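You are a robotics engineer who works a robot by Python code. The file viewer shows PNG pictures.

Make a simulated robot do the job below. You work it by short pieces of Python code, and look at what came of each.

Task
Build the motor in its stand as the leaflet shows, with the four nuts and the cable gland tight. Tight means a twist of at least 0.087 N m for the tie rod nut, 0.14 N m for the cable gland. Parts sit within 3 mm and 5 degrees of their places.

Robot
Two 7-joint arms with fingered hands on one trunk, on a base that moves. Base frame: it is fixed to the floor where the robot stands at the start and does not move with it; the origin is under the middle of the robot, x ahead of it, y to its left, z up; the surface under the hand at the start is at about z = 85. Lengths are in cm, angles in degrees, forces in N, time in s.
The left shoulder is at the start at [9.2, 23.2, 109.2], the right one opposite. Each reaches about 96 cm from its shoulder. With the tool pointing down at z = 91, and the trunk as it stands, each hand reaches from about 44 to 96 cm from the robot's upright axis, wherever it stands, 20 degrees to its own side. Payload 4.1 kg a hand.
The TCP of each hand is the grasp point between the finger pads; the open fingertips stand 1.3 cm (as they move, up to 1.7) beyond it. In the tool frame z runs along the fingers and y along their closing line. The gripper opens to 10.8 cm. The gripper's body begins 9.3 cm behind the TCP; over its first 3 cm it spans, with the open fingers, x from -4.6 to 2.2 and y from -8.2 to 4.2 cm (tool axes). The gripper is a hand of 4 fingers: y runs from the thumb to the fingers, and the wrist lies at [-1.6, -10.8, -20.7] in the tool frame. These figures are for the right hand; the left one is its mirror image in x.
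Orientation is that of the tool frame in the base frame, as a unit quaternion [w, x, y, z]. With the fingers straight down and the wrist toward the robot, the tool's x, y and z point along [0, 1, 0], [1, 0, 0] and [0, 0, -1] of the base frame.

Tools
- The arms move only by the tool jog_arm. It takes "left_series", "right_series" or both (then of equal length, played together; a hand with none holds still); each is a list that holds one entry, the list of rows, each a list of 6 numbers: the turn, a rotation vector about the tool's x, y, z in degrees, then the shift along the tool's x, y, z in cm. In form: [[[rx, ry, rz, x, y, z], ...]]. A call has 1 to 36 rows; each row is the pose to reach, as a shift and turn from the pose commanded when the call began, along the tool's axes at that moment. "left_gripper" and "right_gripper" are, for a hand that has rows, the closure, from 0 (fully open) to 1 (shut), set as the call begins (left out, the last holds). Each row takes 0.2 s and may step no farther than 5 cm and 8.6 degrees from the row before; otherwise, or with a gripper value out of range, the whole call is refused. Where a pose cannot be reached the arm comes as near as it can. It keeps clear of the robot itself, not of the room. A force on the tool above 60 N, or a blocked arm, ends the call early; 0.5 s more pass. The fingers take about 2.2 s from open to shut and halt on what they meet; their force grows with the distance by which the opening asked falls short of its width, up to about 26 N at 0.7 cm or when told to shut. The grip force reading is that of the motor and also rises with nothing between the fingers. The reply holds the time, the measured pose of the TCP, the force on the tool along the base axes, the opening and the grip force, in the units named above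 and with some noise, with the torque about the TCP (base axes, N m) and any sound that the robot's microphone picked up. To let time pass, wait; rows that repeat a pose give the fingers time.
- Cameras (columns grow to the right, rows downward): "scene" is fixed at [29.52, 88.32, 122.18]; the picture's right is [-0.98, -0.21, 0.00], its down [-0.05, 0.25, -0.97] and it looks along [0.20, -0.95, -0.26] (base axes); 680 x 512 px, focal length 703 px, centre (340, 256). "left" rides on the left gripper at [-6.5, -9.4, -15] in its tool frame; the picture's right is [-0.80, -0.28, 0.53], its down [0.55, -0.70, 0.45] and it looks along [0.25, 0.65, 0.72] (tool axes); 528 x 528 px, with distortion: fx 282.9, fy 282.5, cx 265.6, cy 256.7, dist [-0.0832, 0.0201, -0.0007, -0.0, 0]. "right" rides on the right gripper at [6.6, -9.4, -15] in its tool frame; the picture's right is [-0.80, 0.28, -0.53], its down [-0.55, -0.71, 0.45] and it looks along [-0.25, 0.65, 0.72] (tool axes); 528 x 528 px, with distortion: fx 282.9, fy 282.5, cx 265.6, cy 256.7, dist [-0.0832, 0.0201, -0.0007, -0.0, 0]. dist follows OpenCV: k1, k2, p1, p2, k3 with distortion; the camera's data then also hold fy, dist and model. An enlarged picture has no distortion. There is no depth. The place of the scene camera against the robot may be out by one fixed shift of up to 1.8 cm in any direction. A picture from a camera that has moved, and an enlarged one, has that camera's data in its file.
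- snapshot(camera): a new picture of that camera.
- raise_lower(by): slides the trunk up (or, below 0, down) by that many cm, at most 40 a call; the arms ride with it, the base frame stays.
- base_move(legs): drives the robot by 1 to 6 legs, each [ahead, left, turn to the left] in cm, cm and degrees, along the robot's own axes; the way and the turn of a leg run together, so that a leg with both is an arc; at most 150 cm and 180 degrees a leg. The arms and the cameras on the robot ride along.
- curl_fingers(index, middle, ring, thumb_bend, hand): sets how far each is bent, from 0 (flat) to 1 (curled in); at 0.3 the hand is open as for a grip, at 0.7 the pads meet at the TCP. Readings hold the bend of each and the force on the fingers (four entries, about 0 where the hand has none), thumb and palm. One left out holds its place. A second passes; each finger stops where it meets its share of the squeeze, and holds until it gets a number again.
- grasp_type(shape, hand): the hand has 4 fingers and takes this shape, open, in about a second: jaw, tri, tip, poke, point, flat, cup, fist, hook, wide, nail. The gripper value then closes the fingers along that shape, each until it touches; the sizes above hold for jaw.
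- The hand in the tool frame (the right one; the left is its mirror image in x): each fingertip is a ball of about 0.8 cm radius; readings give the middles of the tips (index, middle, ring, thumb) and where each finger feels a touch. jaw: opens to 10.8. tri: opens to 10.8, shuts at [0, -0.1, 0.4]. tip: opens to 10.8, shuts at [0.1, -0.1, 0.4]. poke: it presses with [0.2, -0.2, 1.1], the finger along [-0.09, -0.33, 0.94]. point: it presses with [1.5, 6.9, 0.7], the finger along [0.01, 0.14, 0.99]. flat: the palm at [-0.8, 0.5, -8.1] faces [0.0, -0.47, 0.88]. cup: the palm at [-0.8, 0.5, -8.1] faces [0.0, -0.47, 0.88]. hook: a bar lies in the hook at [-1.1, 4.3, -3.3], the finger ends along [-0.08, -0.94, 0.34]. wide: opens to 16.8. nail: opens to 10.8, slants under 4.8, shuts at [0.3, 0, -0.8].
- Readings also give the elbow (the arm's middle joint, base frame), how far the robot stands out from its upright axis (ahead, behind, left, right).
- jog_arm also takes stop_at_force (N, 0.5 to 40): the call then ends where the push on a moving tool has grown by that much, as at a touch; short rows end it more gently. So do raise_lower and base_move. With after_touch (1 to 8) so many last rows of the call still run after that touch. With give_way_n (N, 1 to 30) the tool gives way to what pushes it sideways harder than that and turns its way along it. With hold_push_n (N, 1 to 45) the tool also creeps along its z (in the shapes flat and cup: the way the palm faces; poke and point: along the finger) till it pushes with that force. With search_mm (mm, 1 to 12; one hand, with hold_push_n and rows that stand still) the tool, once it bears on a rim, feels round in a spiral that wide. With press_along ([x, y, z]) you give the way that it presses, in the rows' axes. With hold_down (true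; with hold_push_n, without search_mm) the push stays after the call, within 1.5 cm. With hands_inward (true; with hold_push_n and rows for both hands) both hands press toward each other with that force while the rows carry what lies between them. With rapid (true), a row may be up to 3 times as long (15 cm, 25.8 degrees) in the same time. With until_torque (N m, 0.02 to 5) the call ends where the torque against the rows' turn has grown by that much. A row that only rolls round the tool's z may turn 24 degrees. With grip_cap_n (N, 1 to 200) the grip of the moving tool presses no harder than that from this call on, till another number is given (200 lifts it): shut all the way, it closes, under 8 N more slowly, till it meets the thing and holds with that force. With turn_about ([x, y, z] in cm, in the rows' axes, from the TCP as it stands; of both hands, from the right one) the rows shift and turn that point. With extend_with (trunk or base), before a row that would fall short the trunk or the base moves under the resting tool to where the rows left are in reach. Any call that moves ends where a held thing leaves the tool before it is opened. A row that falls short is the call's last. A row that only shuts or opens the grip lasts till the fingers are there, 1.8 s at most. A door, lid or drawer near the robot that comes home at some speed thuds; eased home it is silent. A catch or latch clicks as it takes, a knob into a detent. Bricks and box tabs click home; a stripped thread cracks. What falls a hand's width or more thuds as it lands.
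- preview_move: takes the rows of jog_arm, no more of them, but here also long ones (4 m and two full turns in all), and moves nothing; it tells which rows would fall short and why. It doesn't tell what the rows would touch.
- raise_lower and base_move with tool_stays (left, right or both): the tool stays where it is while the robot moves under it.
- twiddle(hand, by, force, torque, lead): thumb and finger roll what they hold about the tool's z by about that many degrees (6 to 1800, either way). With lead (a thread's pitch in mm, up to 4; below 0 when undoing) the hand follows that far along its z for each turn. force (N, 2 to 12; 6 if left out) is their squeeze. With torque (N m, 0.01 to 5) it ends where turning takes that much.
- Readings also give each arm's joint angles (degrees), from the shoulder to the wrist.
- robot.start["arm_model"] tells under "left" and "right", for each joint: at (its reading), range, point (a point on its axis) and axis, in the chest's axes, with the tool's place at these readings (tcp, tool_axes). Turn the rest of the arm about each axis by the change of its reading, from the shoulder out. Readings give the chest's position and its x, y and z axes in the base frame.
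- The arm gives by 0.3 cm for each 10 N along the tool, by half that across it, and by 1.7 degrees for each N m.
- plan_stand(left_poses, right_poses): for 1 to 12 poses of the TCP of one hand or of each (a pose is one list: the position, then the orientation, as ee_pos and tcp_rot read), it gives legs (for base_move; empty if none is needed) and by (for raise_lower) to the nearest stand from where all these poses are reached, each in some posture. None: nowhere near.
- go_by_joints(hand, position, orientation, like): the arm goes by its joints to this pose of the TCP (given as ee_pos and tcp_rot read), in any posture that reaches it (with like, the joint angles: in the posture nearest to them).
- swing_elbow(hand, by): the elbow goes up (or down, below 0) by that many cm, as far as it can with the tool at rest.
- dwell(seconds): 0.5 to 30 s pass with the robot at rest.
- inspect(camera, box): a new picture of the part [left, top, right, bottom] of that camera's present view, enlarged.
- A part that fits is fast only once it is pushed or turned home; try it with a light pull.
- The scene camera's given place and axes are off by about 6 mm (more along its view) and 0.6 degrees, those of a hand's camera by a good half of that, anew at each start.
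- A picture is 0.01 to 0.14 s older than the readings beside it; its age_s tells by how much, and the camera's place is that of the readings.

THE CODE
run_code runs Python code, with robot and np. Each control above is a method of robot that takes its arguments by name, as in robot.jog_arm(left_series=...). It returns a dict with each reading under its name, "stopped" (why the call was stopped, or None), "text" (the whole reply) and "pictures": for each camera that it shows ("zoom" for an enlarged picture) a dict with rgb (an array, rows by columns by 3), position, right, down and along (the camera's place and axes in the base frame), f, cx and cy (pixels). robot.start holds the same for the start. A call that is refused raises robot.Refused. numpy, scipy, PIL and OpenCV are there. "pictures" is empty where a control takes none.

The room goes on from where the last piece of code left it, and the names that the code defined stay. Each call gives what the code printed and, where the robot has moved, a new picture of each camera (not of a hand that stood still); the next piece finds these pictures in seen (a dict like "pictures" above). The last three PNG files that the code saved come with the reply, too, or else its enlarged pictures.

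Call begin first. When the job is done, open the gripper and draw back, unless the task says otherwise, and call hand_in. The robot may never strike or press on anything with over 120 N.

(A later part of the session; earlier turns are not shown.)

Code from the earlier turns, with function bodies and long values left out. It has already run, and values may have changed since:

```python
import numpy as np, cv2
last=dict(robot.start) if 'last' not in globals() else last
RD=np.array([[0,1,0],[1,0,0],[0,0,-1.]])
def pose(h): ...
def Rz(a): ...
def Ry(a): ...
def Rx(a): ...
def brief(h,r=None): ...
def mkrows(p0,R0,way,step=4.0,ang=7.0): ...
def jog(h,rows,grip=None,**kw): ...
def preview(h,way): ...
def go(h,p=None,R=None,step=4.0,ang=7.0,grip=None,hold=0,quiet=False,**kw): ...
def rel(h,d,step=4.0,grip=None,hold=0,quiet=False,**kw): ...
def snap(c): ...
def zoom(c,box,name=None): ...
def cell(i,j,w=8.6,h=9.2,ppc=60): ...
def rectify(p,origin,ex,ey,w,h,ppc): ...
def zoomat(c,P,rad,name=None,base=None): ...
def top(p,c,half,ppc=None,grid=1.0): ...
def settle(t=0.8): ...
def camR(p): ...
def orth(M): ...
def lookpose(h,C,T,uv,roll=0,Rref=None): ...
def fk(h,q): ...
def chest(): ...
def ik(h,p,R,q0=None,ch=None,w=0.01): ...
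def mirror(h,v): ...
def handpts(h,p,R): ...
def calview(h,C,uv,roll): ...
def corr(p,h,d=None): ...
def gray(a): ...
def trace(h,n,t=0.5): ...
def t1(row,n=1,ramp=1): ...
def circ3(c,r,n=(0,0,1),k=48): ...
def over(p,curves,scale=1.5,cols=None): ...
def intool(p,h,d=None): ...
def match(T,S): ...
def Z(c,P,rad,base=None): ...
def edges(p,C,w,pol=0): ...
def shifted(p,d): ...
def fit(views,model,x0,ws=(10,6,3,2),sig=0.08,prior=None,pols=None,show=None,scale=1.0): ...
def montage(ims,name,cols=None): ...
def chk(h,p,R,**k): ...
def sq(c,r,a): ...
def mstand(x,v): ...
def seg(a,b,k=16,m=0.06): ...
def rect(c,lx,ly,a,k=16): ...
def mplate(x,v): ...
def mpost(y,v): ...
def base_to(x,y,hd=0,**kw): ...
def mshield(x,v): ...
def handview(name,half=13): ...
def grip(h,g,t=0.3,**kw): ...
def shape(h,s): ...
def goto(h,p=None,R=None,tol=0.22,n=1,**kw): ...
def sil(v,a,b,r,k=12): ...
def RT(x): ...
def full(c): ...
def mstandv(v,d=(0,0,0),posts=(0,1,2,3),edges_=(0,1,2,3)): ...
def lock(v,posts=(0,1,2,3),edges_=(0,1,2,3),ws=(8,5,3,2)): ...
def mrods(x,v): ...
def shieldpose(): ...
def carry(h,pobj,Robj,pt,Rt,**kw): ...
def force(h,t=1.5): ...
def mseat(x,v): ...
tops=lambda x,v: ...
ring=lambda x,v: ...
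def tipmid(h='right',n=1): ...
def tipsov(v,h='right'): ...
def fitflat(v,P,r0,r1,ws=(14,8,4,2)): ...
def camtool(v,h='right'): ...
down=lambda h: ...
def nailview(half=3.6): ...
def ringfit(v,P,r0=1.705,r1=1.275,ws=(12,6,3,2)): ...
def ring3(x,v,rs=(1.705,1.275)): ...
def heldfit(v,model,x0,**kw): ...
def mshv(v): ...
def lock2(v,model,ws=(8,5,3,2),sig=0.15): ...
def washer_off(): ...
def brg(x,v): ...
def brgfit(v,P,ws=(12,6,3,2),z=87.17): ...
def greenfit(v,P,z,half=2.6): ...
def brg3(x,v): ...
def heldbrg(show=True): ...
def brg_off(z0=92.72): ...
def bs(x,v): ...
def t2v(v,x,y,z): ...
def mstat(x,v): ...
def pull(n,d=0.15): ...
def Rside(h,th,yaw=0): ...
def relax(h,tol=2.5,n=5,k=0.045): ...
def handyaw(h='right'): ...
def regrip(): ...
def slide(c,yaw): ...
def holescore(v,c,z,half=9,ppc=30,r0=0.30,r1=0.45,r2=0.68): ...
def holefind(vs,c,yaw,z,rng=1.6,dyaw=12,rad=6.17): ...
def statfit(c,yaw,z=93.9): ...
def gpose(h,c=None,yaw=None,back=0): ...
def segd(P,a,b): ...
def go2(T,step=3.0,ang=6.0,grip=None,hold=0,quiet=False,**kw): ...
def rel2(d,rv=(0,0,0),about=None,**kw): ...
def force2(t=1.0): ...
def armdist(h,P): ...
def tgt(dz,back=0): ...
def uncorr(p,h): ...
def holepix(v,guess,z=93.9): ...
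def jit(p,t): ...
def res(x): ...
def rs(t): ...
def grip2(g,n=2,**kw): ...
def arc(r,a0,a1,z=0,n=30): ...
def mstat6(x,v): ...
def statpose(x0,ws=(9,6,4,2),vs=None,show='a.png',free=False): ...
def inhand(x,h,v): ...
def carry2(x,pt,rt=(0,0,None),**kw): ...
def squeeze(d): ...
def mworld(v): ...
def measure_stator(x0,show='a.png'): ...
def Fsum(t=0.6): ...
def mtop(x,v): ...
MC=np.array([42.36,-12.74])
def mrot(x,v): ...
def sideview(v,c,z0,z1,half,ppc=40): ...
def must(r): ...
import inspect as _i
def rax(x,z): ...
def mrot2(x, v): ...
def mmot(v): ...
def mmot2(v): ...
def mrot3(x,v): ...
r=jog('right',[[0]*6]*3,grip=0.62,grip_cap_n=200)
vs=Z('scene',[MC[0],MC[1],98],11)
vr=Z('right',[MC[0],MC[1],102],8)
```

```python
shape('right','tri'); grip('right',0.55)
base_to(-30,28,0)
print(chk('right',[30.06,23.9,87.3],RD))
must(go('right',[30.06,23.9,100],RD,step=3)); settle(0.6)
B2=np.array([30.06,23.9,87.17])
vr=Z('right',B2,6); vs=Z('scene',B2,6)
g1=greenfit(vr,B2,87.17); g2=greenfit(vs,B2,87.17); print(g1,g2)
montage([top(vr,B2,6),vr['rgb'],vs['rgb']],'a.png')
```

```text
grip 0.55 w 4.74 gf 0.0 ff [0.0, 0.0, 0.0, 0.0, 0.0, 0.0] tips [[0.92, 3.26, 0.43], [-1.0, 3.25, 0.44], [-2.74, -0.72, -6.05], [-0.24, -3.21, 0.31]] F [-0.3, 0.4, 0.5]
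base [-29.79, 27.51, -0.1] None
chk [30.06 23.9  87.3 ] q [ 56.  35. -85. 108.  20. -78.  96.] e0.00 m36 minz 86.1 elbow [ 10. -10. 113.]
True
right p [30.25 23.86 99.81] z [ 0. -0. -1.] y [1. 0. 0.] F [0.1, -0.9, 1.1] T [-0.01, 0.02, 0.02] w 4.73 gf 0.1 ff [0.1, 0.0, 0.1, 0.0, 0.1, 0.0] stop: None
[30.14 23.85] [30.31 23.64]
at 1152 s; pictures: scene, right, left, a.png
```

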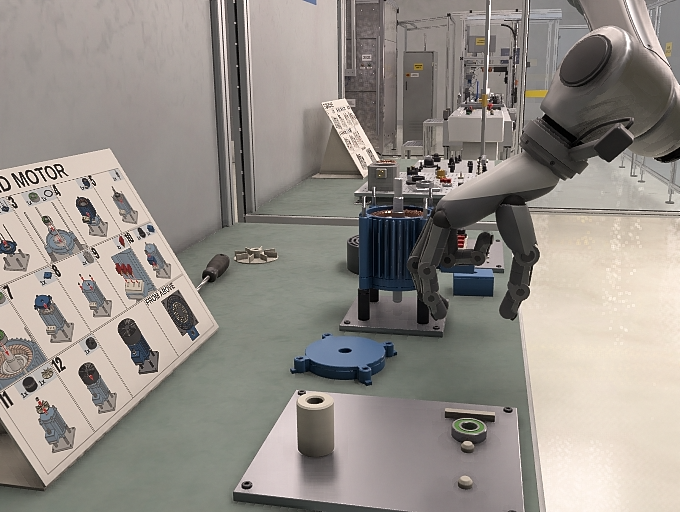

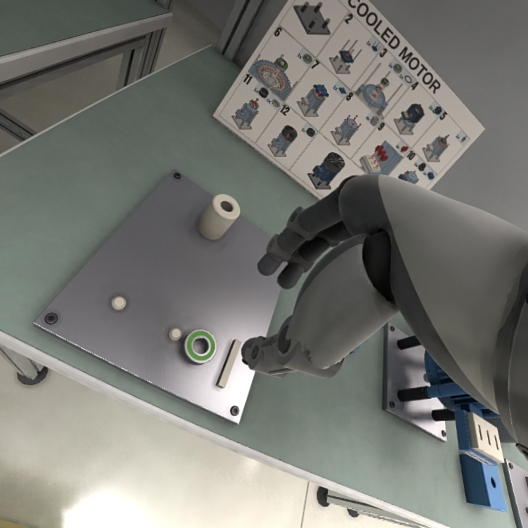

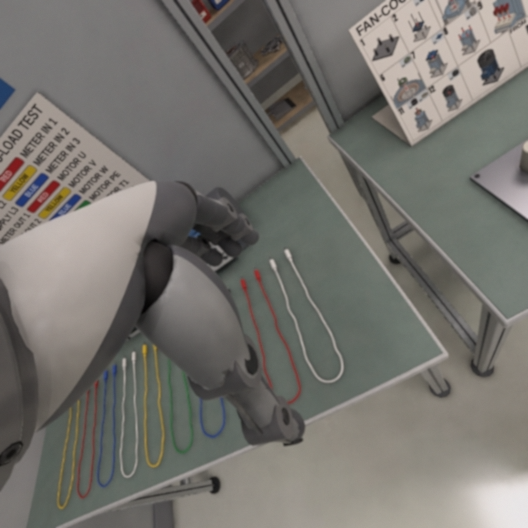

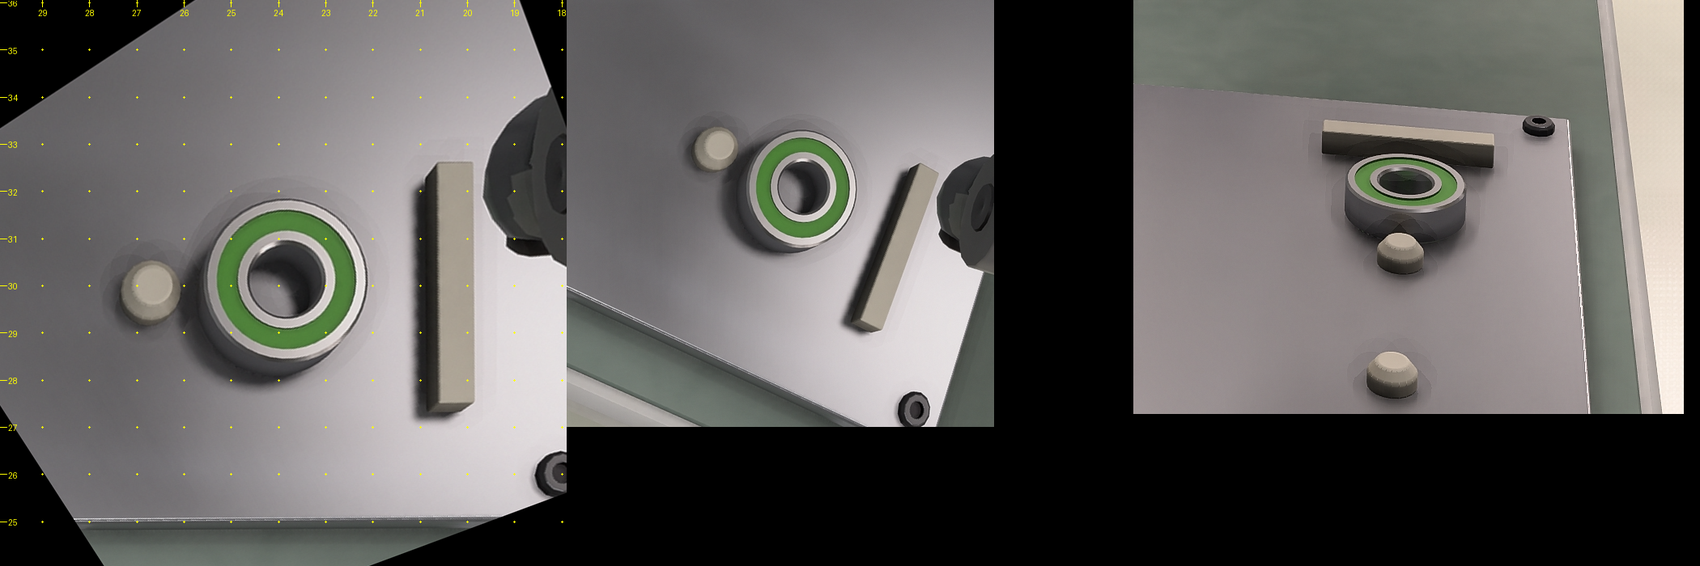

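```python
must(go('right',[30.1,23.93,89.6],RD,step=1.5)); settle(0.6)
vr=Z('right',B2,5); g1=greenfit(vr,B2,87.17); pc,Rc=camtool(vr); print(g1,pose('right')[0],pc, 'in tool',Rc.T@(np.r_[g1,87.17]-pc))
vs=Z('scene',B2+[0,0,1],6)
montage([vr['rgb'],vs['rgb']],'a.png')
```

```text
right p [30.24 23.65 89.87] z [-0. -0. -1.] y [ 1. -0. -0.] F [-0.4, -0.3, 0.4] T [-0.02, -0.01, -0.02] w 4.73 gf 0.0 ff [0.0, 0.0, 0.0, 0.1, 0.1, 0.0] stop: None
[30.04 23.86] [30.07 23.61 89.99] [30.06 23.55 90.  ] in tool [ 0.32 -0.03  2.83]
at 1155 s; pictures: scene, right, a.png
```

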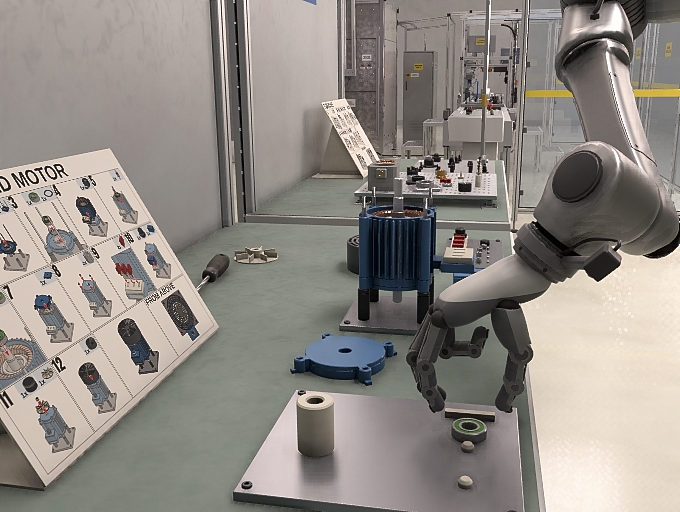

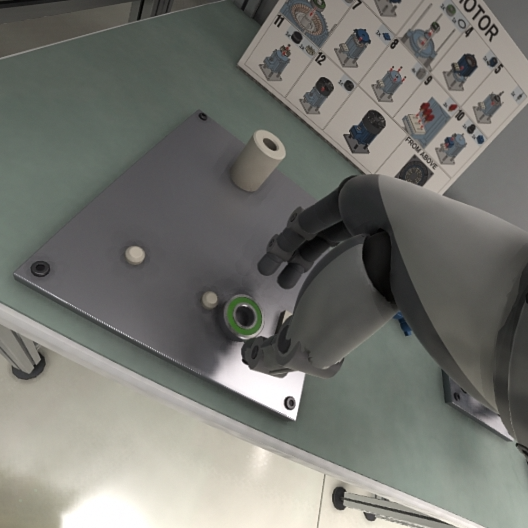

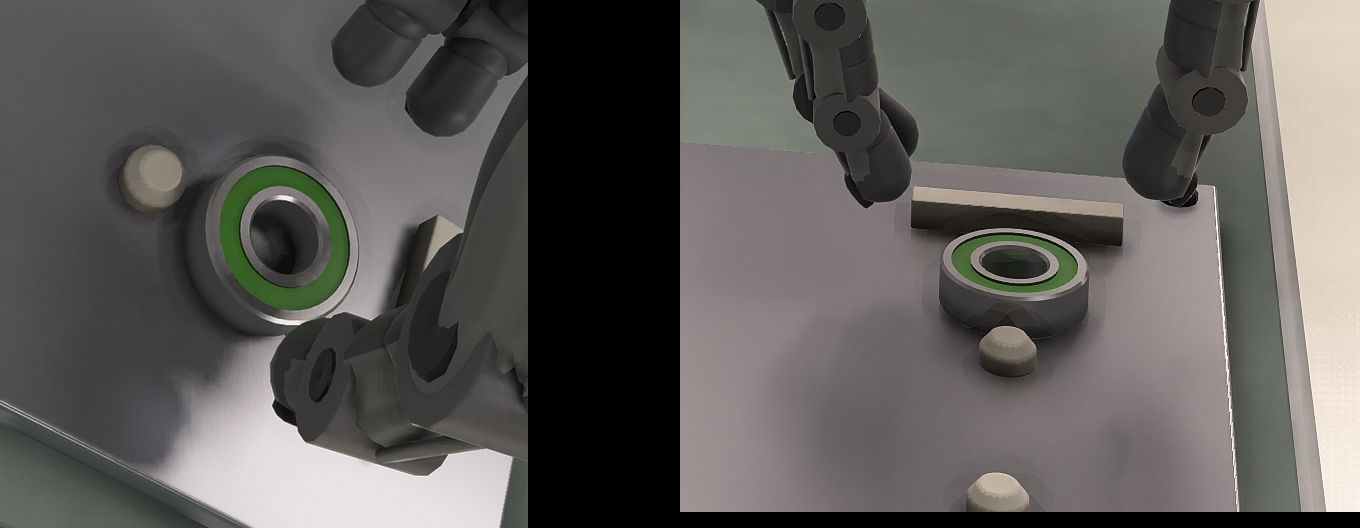

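```python
must(rel('right',[-0.05,0.42,-1.6],step=0.8)); settle(0.5)
vr=Z('right',B2,5); g1=greenfit(vr,B2,87.17); pc,Rc=camtool(vr); print(g1,pose('right')[0],pc, 'in tool',Rc.T@(np.r_[g1,87.17]-pc))
r=rel('right',[0,0,-1.4],step=0.15,stop_at_force=2.5); force('right',0.6)
vr=Z('right',B2,5); g1=greenfit(vr,B2,87.17); pc,Rc=camtool(vr); print(g1,pose('right')[0],pc, 'in tool',Rc.T@(np.r_[g1,87.17]-pc))
vs=Z('scene',B2+[0,0,1],6)
montage([vr['rgb'],vs['rgb']],'a.png')
```

```text
right p [30.12 24.19 88.29] z [-0. -0. -1.] y [ 1. -0. -0.] F [-0.8, 0.4, 0.1] T [0.04, -0.01, -0.01] w 4.73 gf 0.1 ff [0.0, 0.0, 0.0, 0.0, 0.1, 0.0] stop: None
[30.12 23.92] [30.11 24.2  88.31] [30.01 24.25 88.28] in tool [-0.33  0.11  1.11]
right p [29.99 24.18 87.24] z [ 0. -0. -1.] y [ 1. -0.  0.] F [1.1, -0.3, 0.7] T [-0.04, -0.02, -0.01] w 4.73 gf 0.0 ff [0.4, 0.0, 0.0, 0.0, 0.0, 0.0] stop: stopped in row 9 (right hand): the force on the tool changed by as much as was asked; the commanded pose now lies on the row's line, as far along as the tool got
right p [29.81 24.06 87.34] Fmean [-0.5, 0.4, -0.6] T [-0.02, -0.03, -0.02] ff [0.0, 0.0, 0.0, 0.0, 0.0, 0.0] w 4.73
[29.93 23.96] [29.81 24.06 87.34] [29.75 24.16 87.3 ] in tool [-0.19  0.19  0.13]
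at 1159 s; pictures: scene, right, a.png
```

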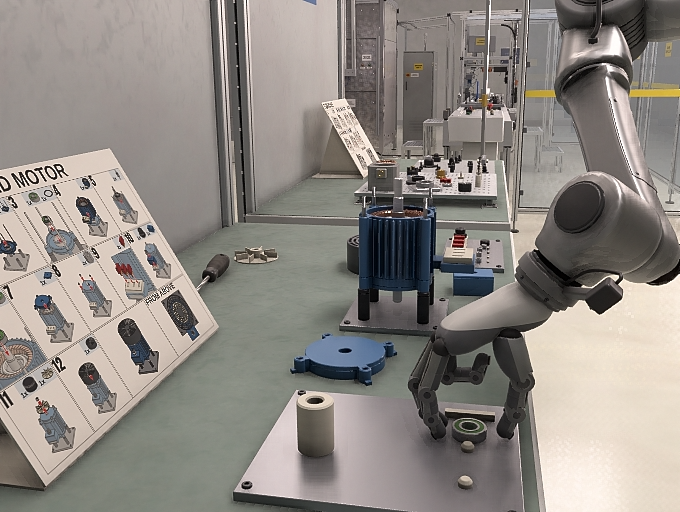

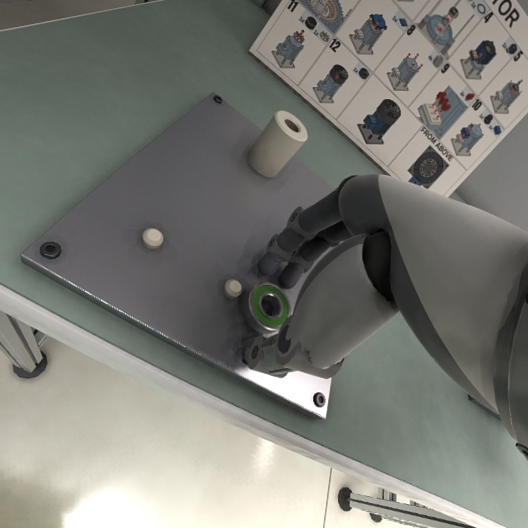

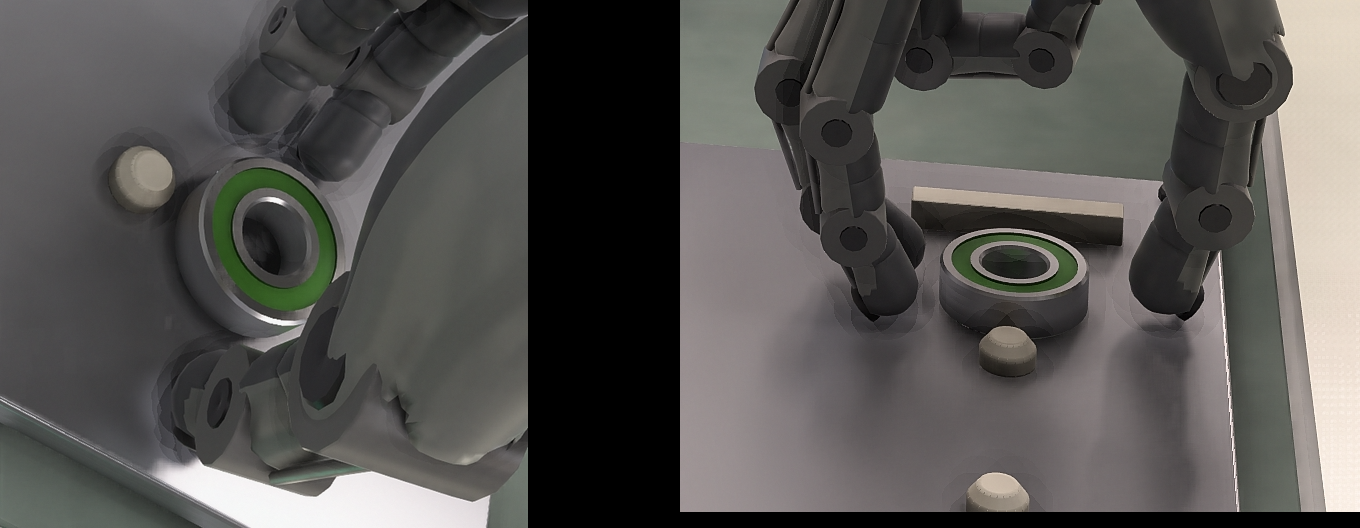

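```python
r=jog('right',[[0]*6]*8,grip=1.0,grip_cap_n=9); settle(0.6); force('right',0.5); print(last['right_fingertips'],last['right_touch'])
vr=Z('right',B2,5); vs=Z('scene',B2+[0,0,1],6)
must(rel('right',[0,0,2.0],step=0.3)); force('right',0.6)
vr2=Z('right',B2+[0,0,2],5); vs2=Z('scene',B2+[0,0,2],6)
montage([vr['rgb'],vs['rgb'],vr2['rgb'],vs2['rgb']],'a.png',2)
```

```text
right p [29.82 24.06 87.33] Fmean [0.0, -0.5, -0.3] T [0.01, 0.03, 0.03] ff [4.2, 4.1, 0.0, 0.0, 7.6, 0.0] w 2.83
[[1.02, 1.83, 0.46], [-0.84, 2.08, 0.33], [-2.69, -0.44, -7.11], [-0.12, -2.41, 0.19]] [[0.85, 1.3, 0.44], [-0.73, 1.49, 0.37], None, [-0.2, -1.77, 0.33]]
right p [29.95 24.24 89.17] z [-0. -0. -1.] y [ 1. -0. -0.] F [0.0, -0.5, -0.7] T [0.0, -0.03, 0.0] w 2.8 gf 9.3 ff [4.3, 4.2, 0.1, 0.1, 7.9, 0.1] stop: None
right p [29.95 24.22 89.18] Fmean [0.7, 0.6, -0.4] T [0.01, -0.01, 0.03] ff [4.4, 4.1, 0.1, 0.0, 7.9, 0.0] w 2.8
at 1165 s; pictures: scene, right, a.png
```

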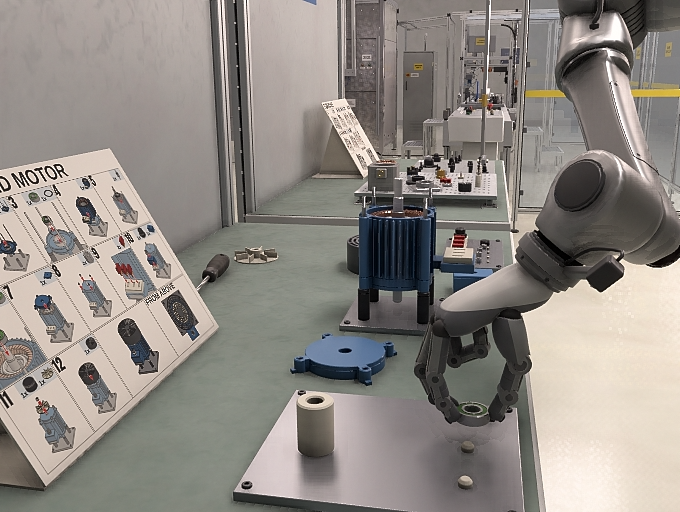

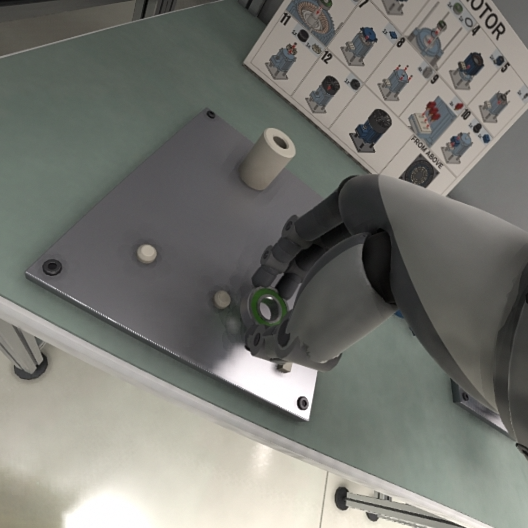

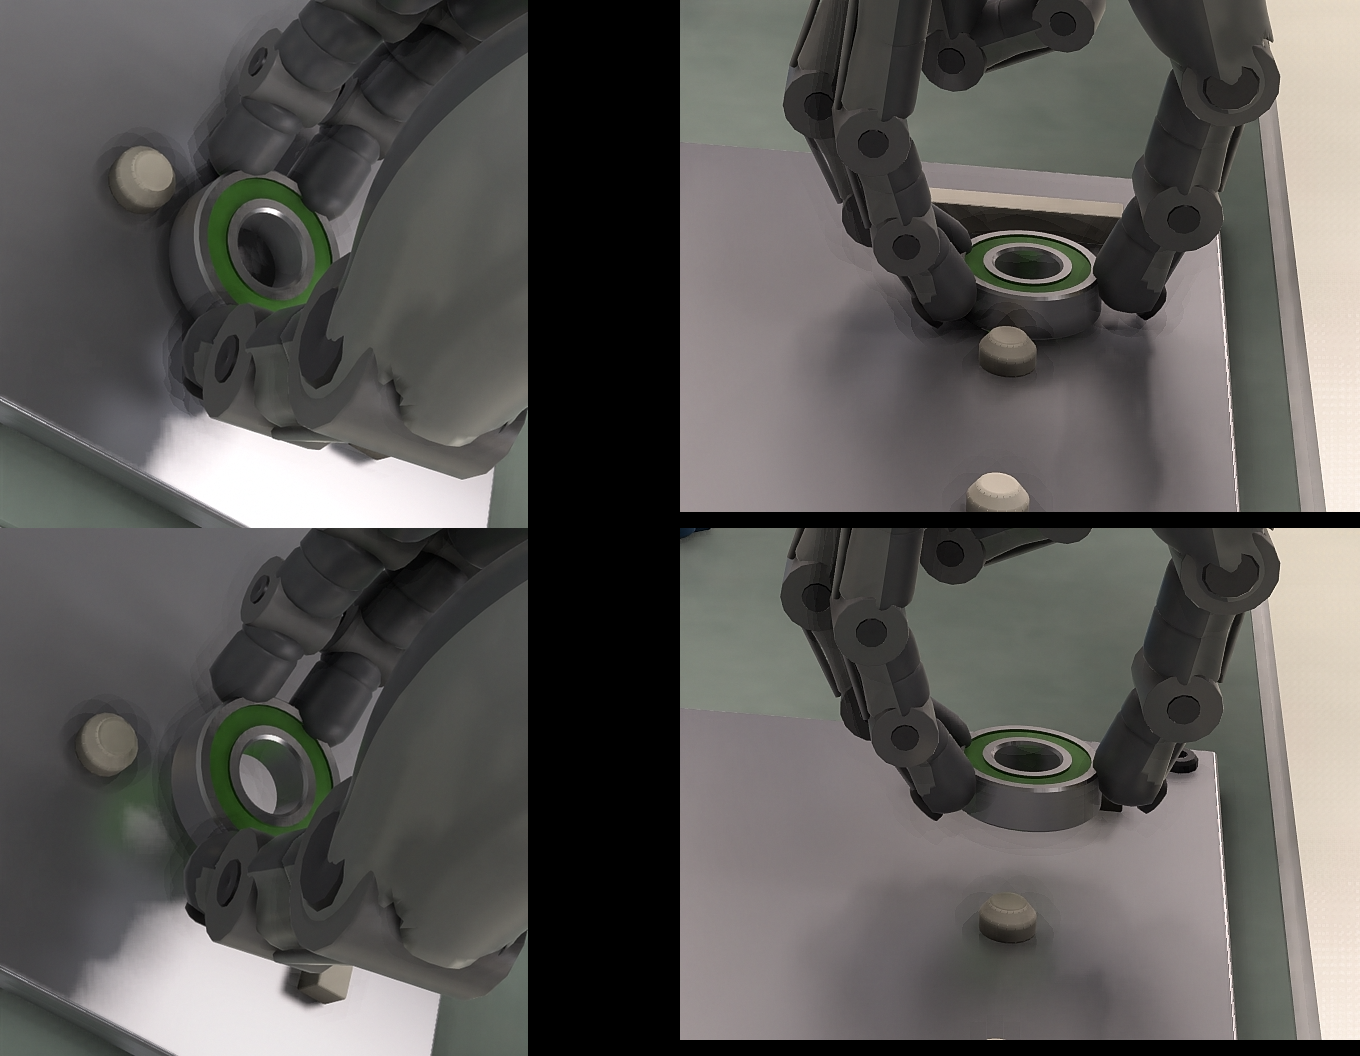

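```python
must(rel('right',[0,0,8],step=1.0)); settle(0.6)
def nrm(a,b): 
    n=np.array([np.tan(np.radians(a)),np.tan(np.radians(b)),1.]); return n/np.linalg.norm(n)
def mbrg(x,v):
    n=nrm(x[3],x[4]); return [circ3(x[:3],r,n) for r in (1.02,1.46)]
p,R=pose('right'); c0=p+R@np.array([0,-0.2,0.15])
vr=Z('right',c0,3.5); vs=Z('scene',c0,4)
x=fit([vr,vs],mbrg,[c0[0],c0[1],c0[2],0,3],ws=(14,10,6,3,2),sig=0.15,show='b.png'); print(x,fit.shifts,p)
xh,q=heldfit(vr,lambda x,v:[circ3(x[:3],r,nrm(x[3],x[4])) for r in (1.02,1.46)],[0,-0.2,0.15,0,0],ws=(14,10,6,3,2)); print(xh)
montage([over(q,[circ3(xh[:3],r,nrm(xh[3],xh[4])) for r in (1.02,1.46)])],'a.png')
```

```text
right p [29.93 24.26 97.29] z [-0. -0. -1.] y [ 1. -0. -0.] F [0.7, -0.6, -0.4] T [-0.01, 0.01, 0.02] w 2.71 gf 9.4 ff [4.1, 4.2, 0.0, 0.1, 7.7, 0.0] stop: None
[29.76 24.16 97.25  0.21  0.05] [[ 0.06 -0.   -0.01]
 [-0.06  0.    0.01]] [29.93 24.27 97.29]
[-0.14 -0.16  0.04 -0.02 -0.17]
at 1168 s; pictures: scene, right, b.png, a.png
```

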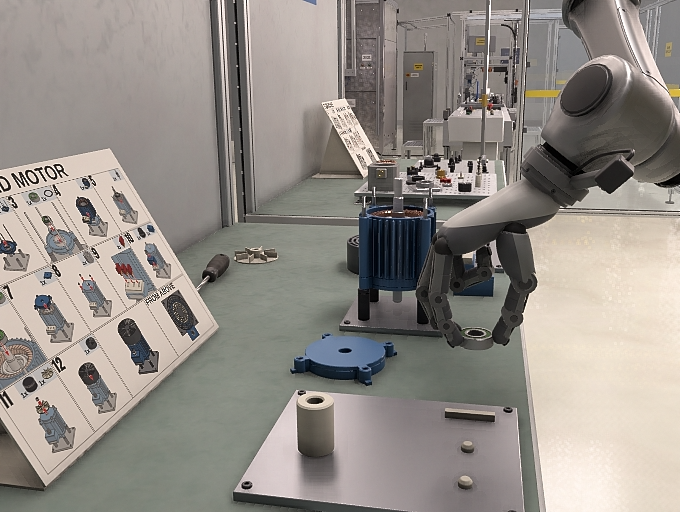

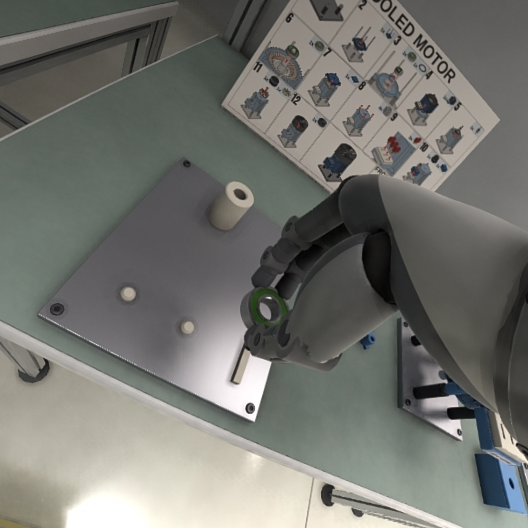

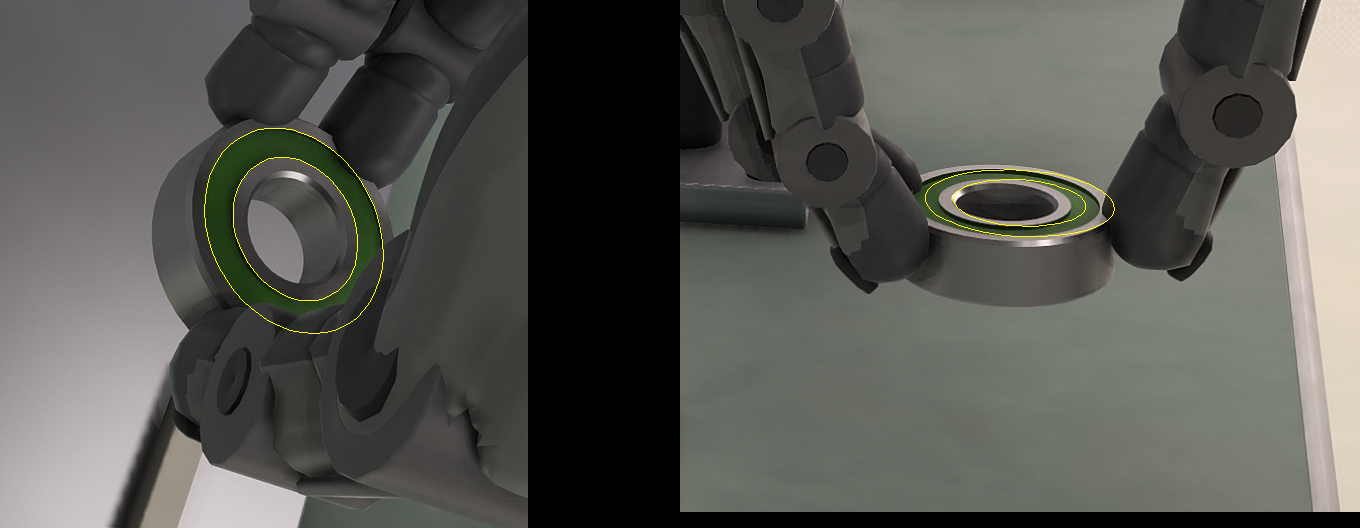

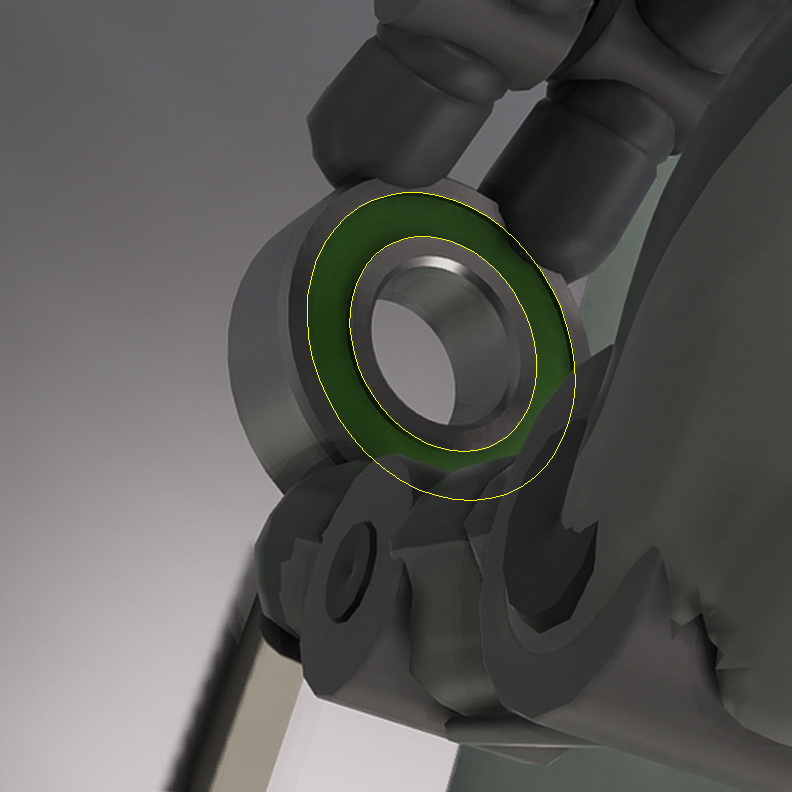

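```python
must(go('right',[34,22,112],RD,step=2.0)); base_to(-24,-3,0)
must(go('right',[MC[0]+0.16,MC[1]+0.14,111],RD,step=2.0))
must(go('right',[MC[0]+0.16,MC[1]+0.14,108.6],RD,step=0.8)); settle(0.6)
def mshaft(v):
    if v['cam']=='scene':
        c=sil(v,[MC[0],MC[1],103.9],[MC[0],MC[1],106.2],0.6,6)+sil(v,[MC[0],MC[1],101.8],[MC[0],MC[1],103.4],0.75,6)
        for P in sq([MC[0],MC[1],0],6.16,0.3): c+=sil(v,[P[0],P[1],101.9],[P[0],P[1],104.0],0.29,5)+[circ3([P[0],P[1],104.33],0.2,k=6)]
        return c
    return mmot2(v)
def brgalign():
    p,R=pose('right'); c0=p+R@np.array([-0.14,-0.16,0.04])
    vs=Z('scene',[MC[0],MC[1],105],7.5); vr=Z('right',[MC[0],MC[1],104.5],8)
    vs2=lock2(vs,mshaft); vr2=lock2(vr,mshaft)
    xh,q=heldfit(vr,lambda x,v:[circ3(x[:3],r,nrm(x[3],x[4])) for r in (1.02,1.46)],[-0.14,-0.16,0.04,0,0],ws=(6,3,2)); print('in tool',xh)
    pc,Rc=camtool(vr); pc=pc+vr2['position']-vr['position']; c=pc+Rc@xh[:3]; n=Rc@nrm(xh[3],xh[4])
    print('TCP',p,'bearing top by hand cam',c,'n',n, 'w',last['right_gripper_width'])
    cs=[circ3(c,1.02),circ3(c,1.46),circ3(c-[0,0,1.1],1.75)]
    montage([sideview(vs2,MC,99,111,6,55),over(vs2,mshaft(vs2)+cs,1.2),over(vr2,mshaft(vr2)+cs+[circ3([MC[0],MC[1],106.5],0.55)],1.2)],'a.png')
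    return c
c=brgalign()
```

```text
right p [ 34.07  21.93 111.69] z [-0. -0. -1.] y [ 1. -0. -0.] F [0.1, -0.5, -0.5] T [-0.03, -0.02, 0.02] w 2.73 gf 9.0 ff [3.9, 4.1, 0.0, 0.0, 7.6, 0.0] stop: None
base [-23.86, -1.22, 0.4] None
right p [ 42.43 -12.63 111.  ] z [ 0.    0.01 -1.  ] y [1. 0. 0.] F [-0.5, -0.7, -1.6] T [0.01, -0.02, 0.01] w 2.74 gf 9.3 ff [4.0, 4.2, 0.0, 0.0, 7.7, 0.0] stop: None
right p [ 42.58 -12.38 108.56] z [ 0. -0. -1.] y [1. 0. 0.] F [1.0, -0.2, -0.7] T [0.0, 0.03, -0.01] w 2.69 gf 8.9 ff [4.0, 4.2, 0.0, 0.0, 7.4, 0.0] stop: None
lock [-0.04  0.02  0.03]
lock [ 0.13 -0.1  -0.25]
in tool [-0.16 -0.13  0.08  0.13 -0.01]
TCP [ 42.61 -12.4  108.57] bearing top by hand cam [ 42.63 -12.7  108.32] n [ 0.01 -0.   -1.  ] w 2.7
at 1178 s; pictures: scene, right, left, a.png
```

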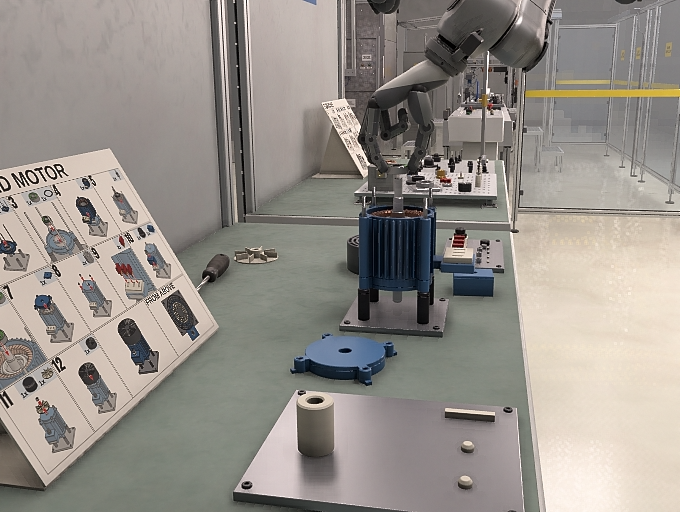

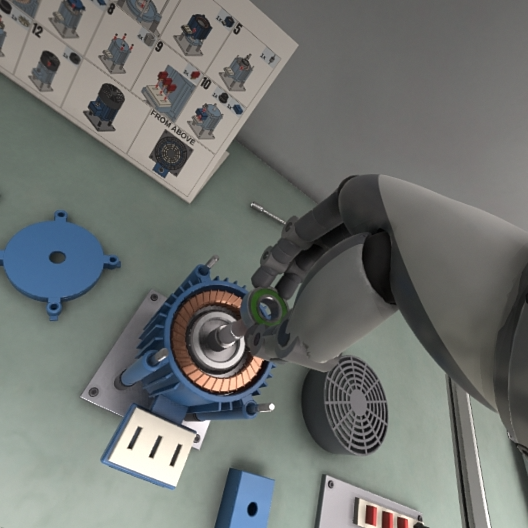

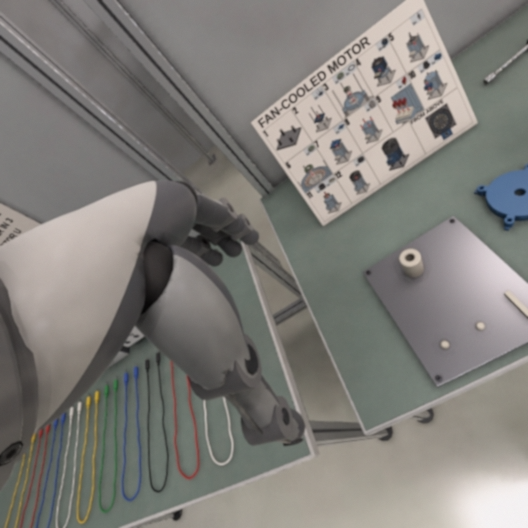

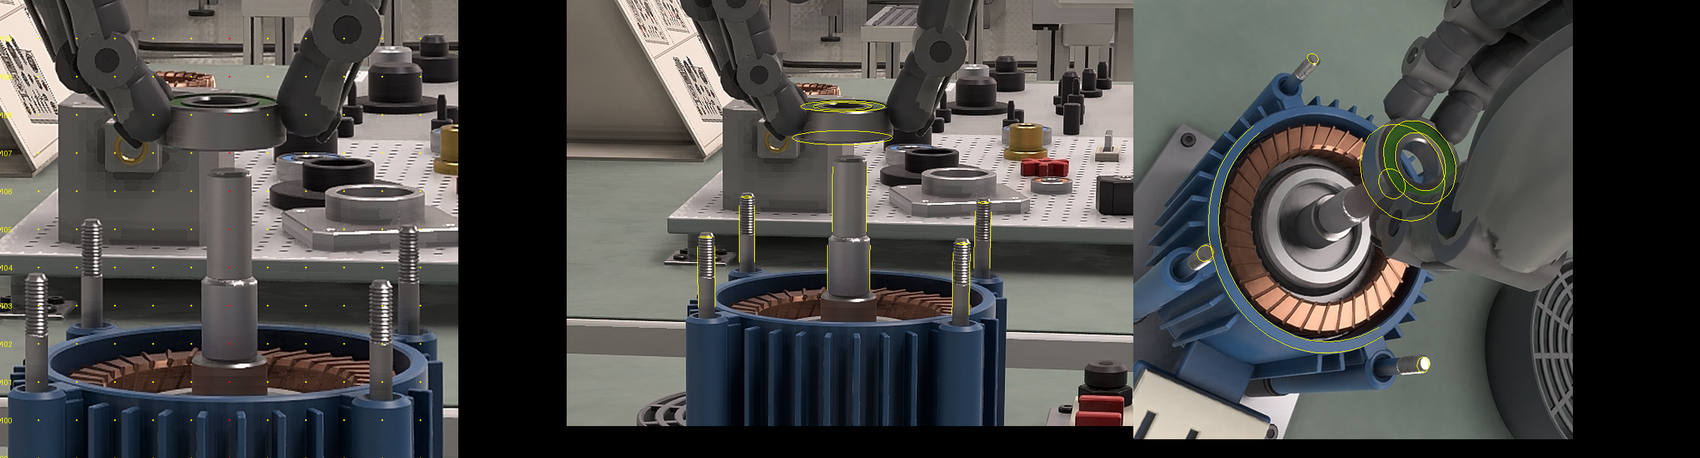

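```python
r=rel('right',[-0.2,-0.03,-0.5],step=0.3,stop_at_force=2.5); settle(0.5)
c=brgalign()
```

```text
right p [ 42.45 -12.55 108.09] z [ 0. -0. -1.] y [1. 0. 0.] F [-0.1, 0.8, -0.6] T [-0.02, -0.02, 0.03] w 2.63 gf 8.9 ff [4.3, 3.7, 0.0, 0.0, 7.2, 0.0] stop: None
lock [-0.04  0.02  0.03]
lock [ 0.04 -0.06 -0.21]
in tool [-0.17 -0.12  0.12  1.95 -0.23]
TCP [ 42.46 -12.55 108.09] bearing top by hand cam [ 42.42 -12.77 107.78] n [ 0.    0.03 -1.  ] w 2.64
at 1179 s; pictures: scene, right, a.png
```

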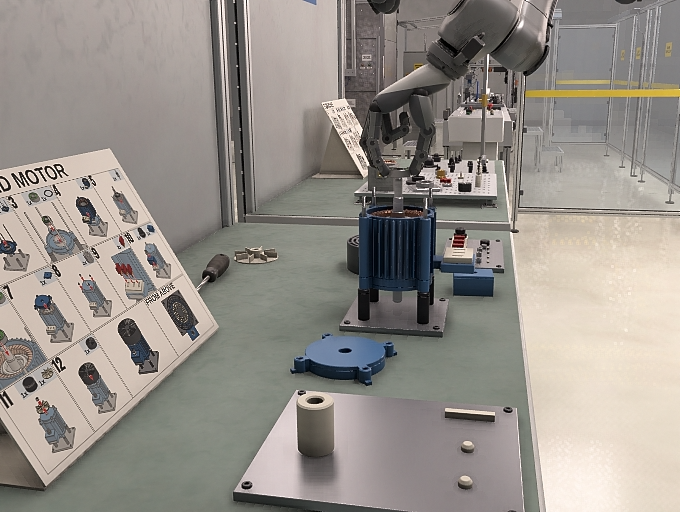

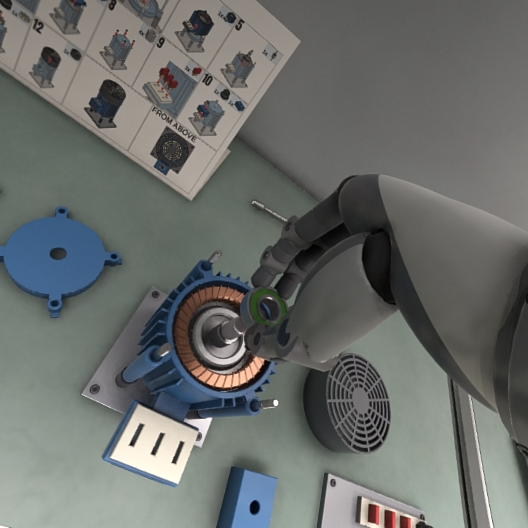

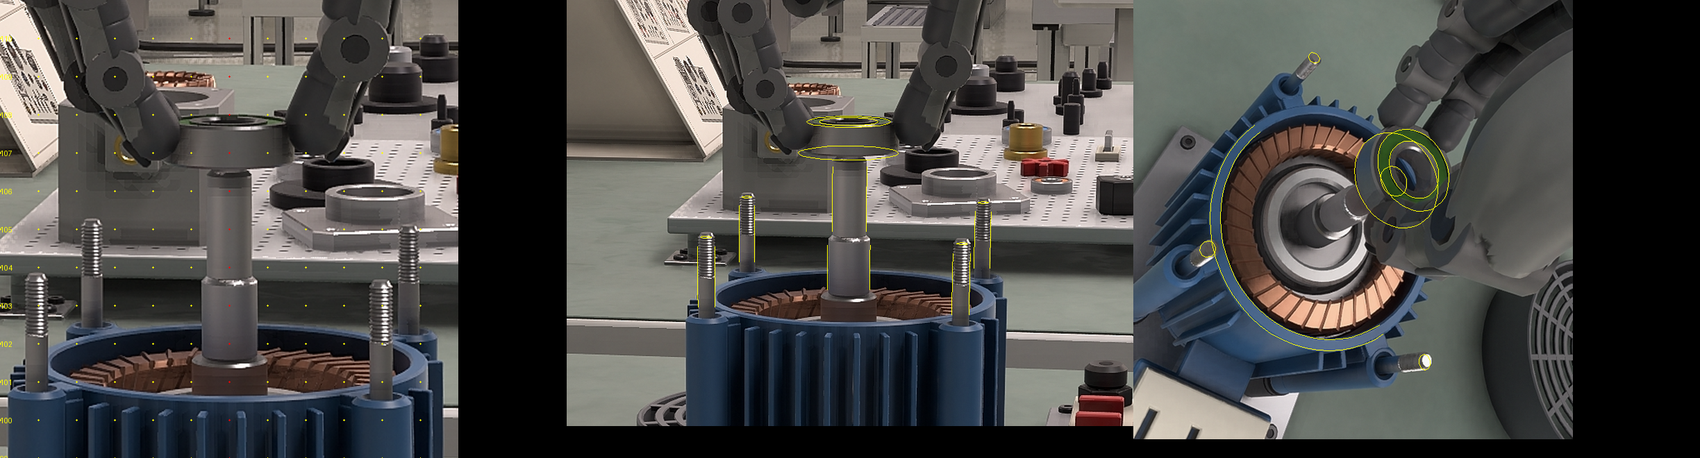

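```python
r=rel('right',[0,0,-2.8],step=0.4,stop_at_force=2.5)
c=brgalign()
```

```text
right p [ 42.48 -12.47 105.3 ] z [ 0. -0. -1.] y [1. 0. 0.] F [0.9, -0.1, -0.4] T [0.05, -0.01, 0.0] w 2.81 gf 6.5 ff [3.1, 2.8, 0.1, 0.0, 5.2, 0.1] stop: None
lock [-0.04  0.01  0.03]
lock [ 0.21 -0.02 -0.26]
in tool [-0.17 -0.12  0.09  1.5   0.38]
TCP [ 42.48 -12.47 105.3 ] bearing top by hand cam [ 42.44 -12.83 104.97] n [ 0.01  0.02 -1.  ] w 2.81
at 1181 s; pictures: scene, right, a.png
```

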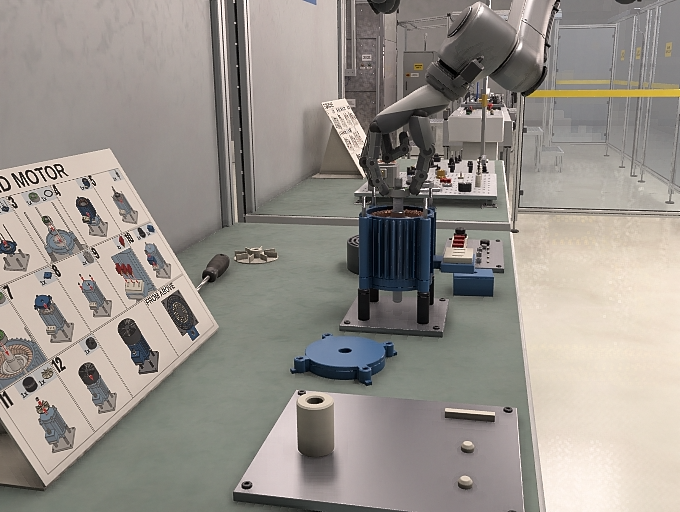

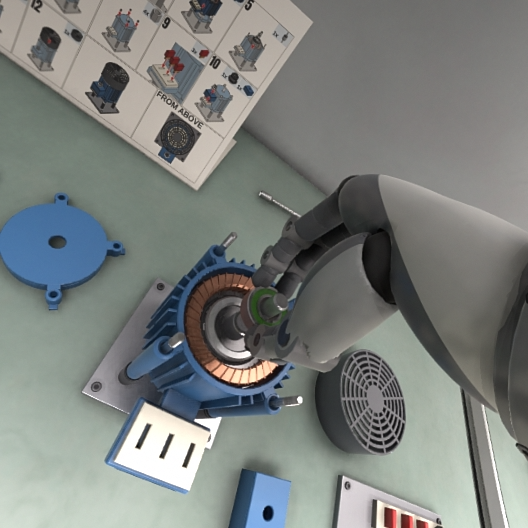

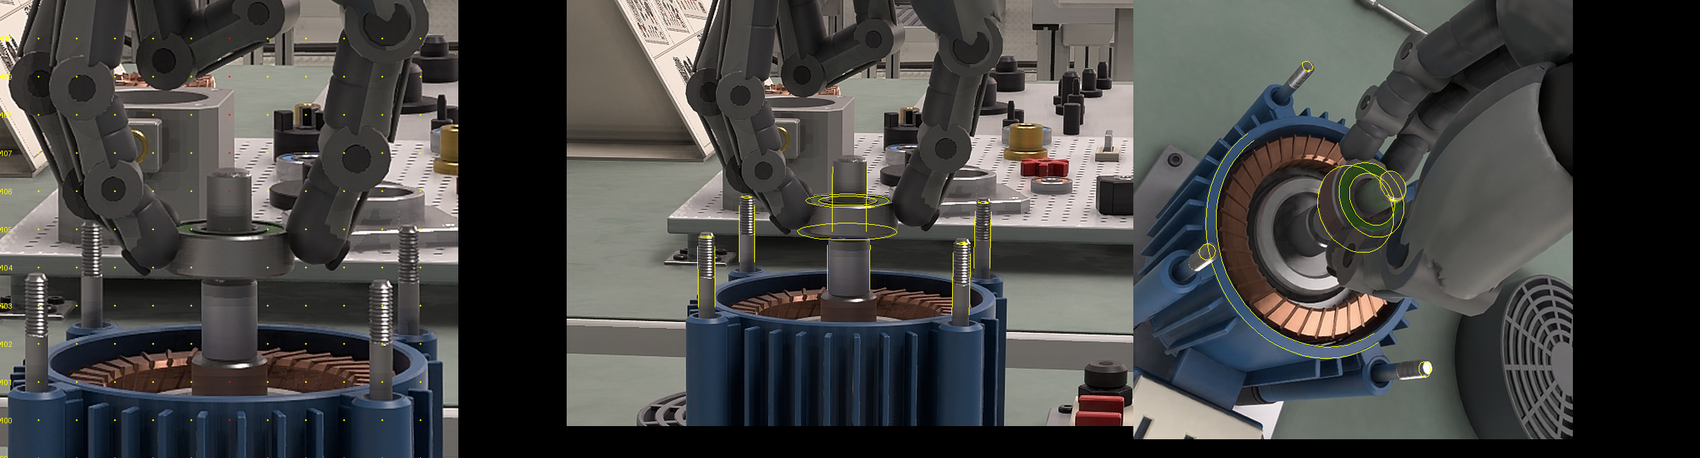

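```python
p,R=pose('right')
r=go('right',p+[0,0.02,-2.8],Rx(-1.0)@R,step=0.2,stop_at_force=3); force('right',0.5)
c=brgalign()
```

```text
right p [ 42.52 -12.4  103.  ] z [-0.   -0.02 -1.  ] y [ 1.  0. -0.] F [-0.2, -0.7, 0.2] T [0.0, 0.01, 0.03] w 2.56 gf 8.4 ff [3.1, 3.7, 0.0, 0.0, 6.6, 0.0] stop: stopped in row 15 (right hand): the force on the tool changed by as much as was asked; the commanded pose now lies on the row's line, as far along as the tool got
right p [ 42.51 -12.4  103.  ] Fmean [-0.5, 0.0, 0.5] T [-0.04, 0.0, -0.04] ff [3.1, 2.9, 0.1, 0.1, 5.6, 0.0] w 2.6
lock [-0.04  0.01  0.03]
lock [ 0.2  -0.2  -0.27]
in tool [-0.28  0.05  0.34  2.4   1.3 ]
TCP [ 42.51 -12.4  103.  ] bearing top by hand cam [ 42.61 -12.86 102.4 ] n [ 0.02  0.03 -1.  ] w 2.6
at 1185 s; pictures: scene, right, a.png
```

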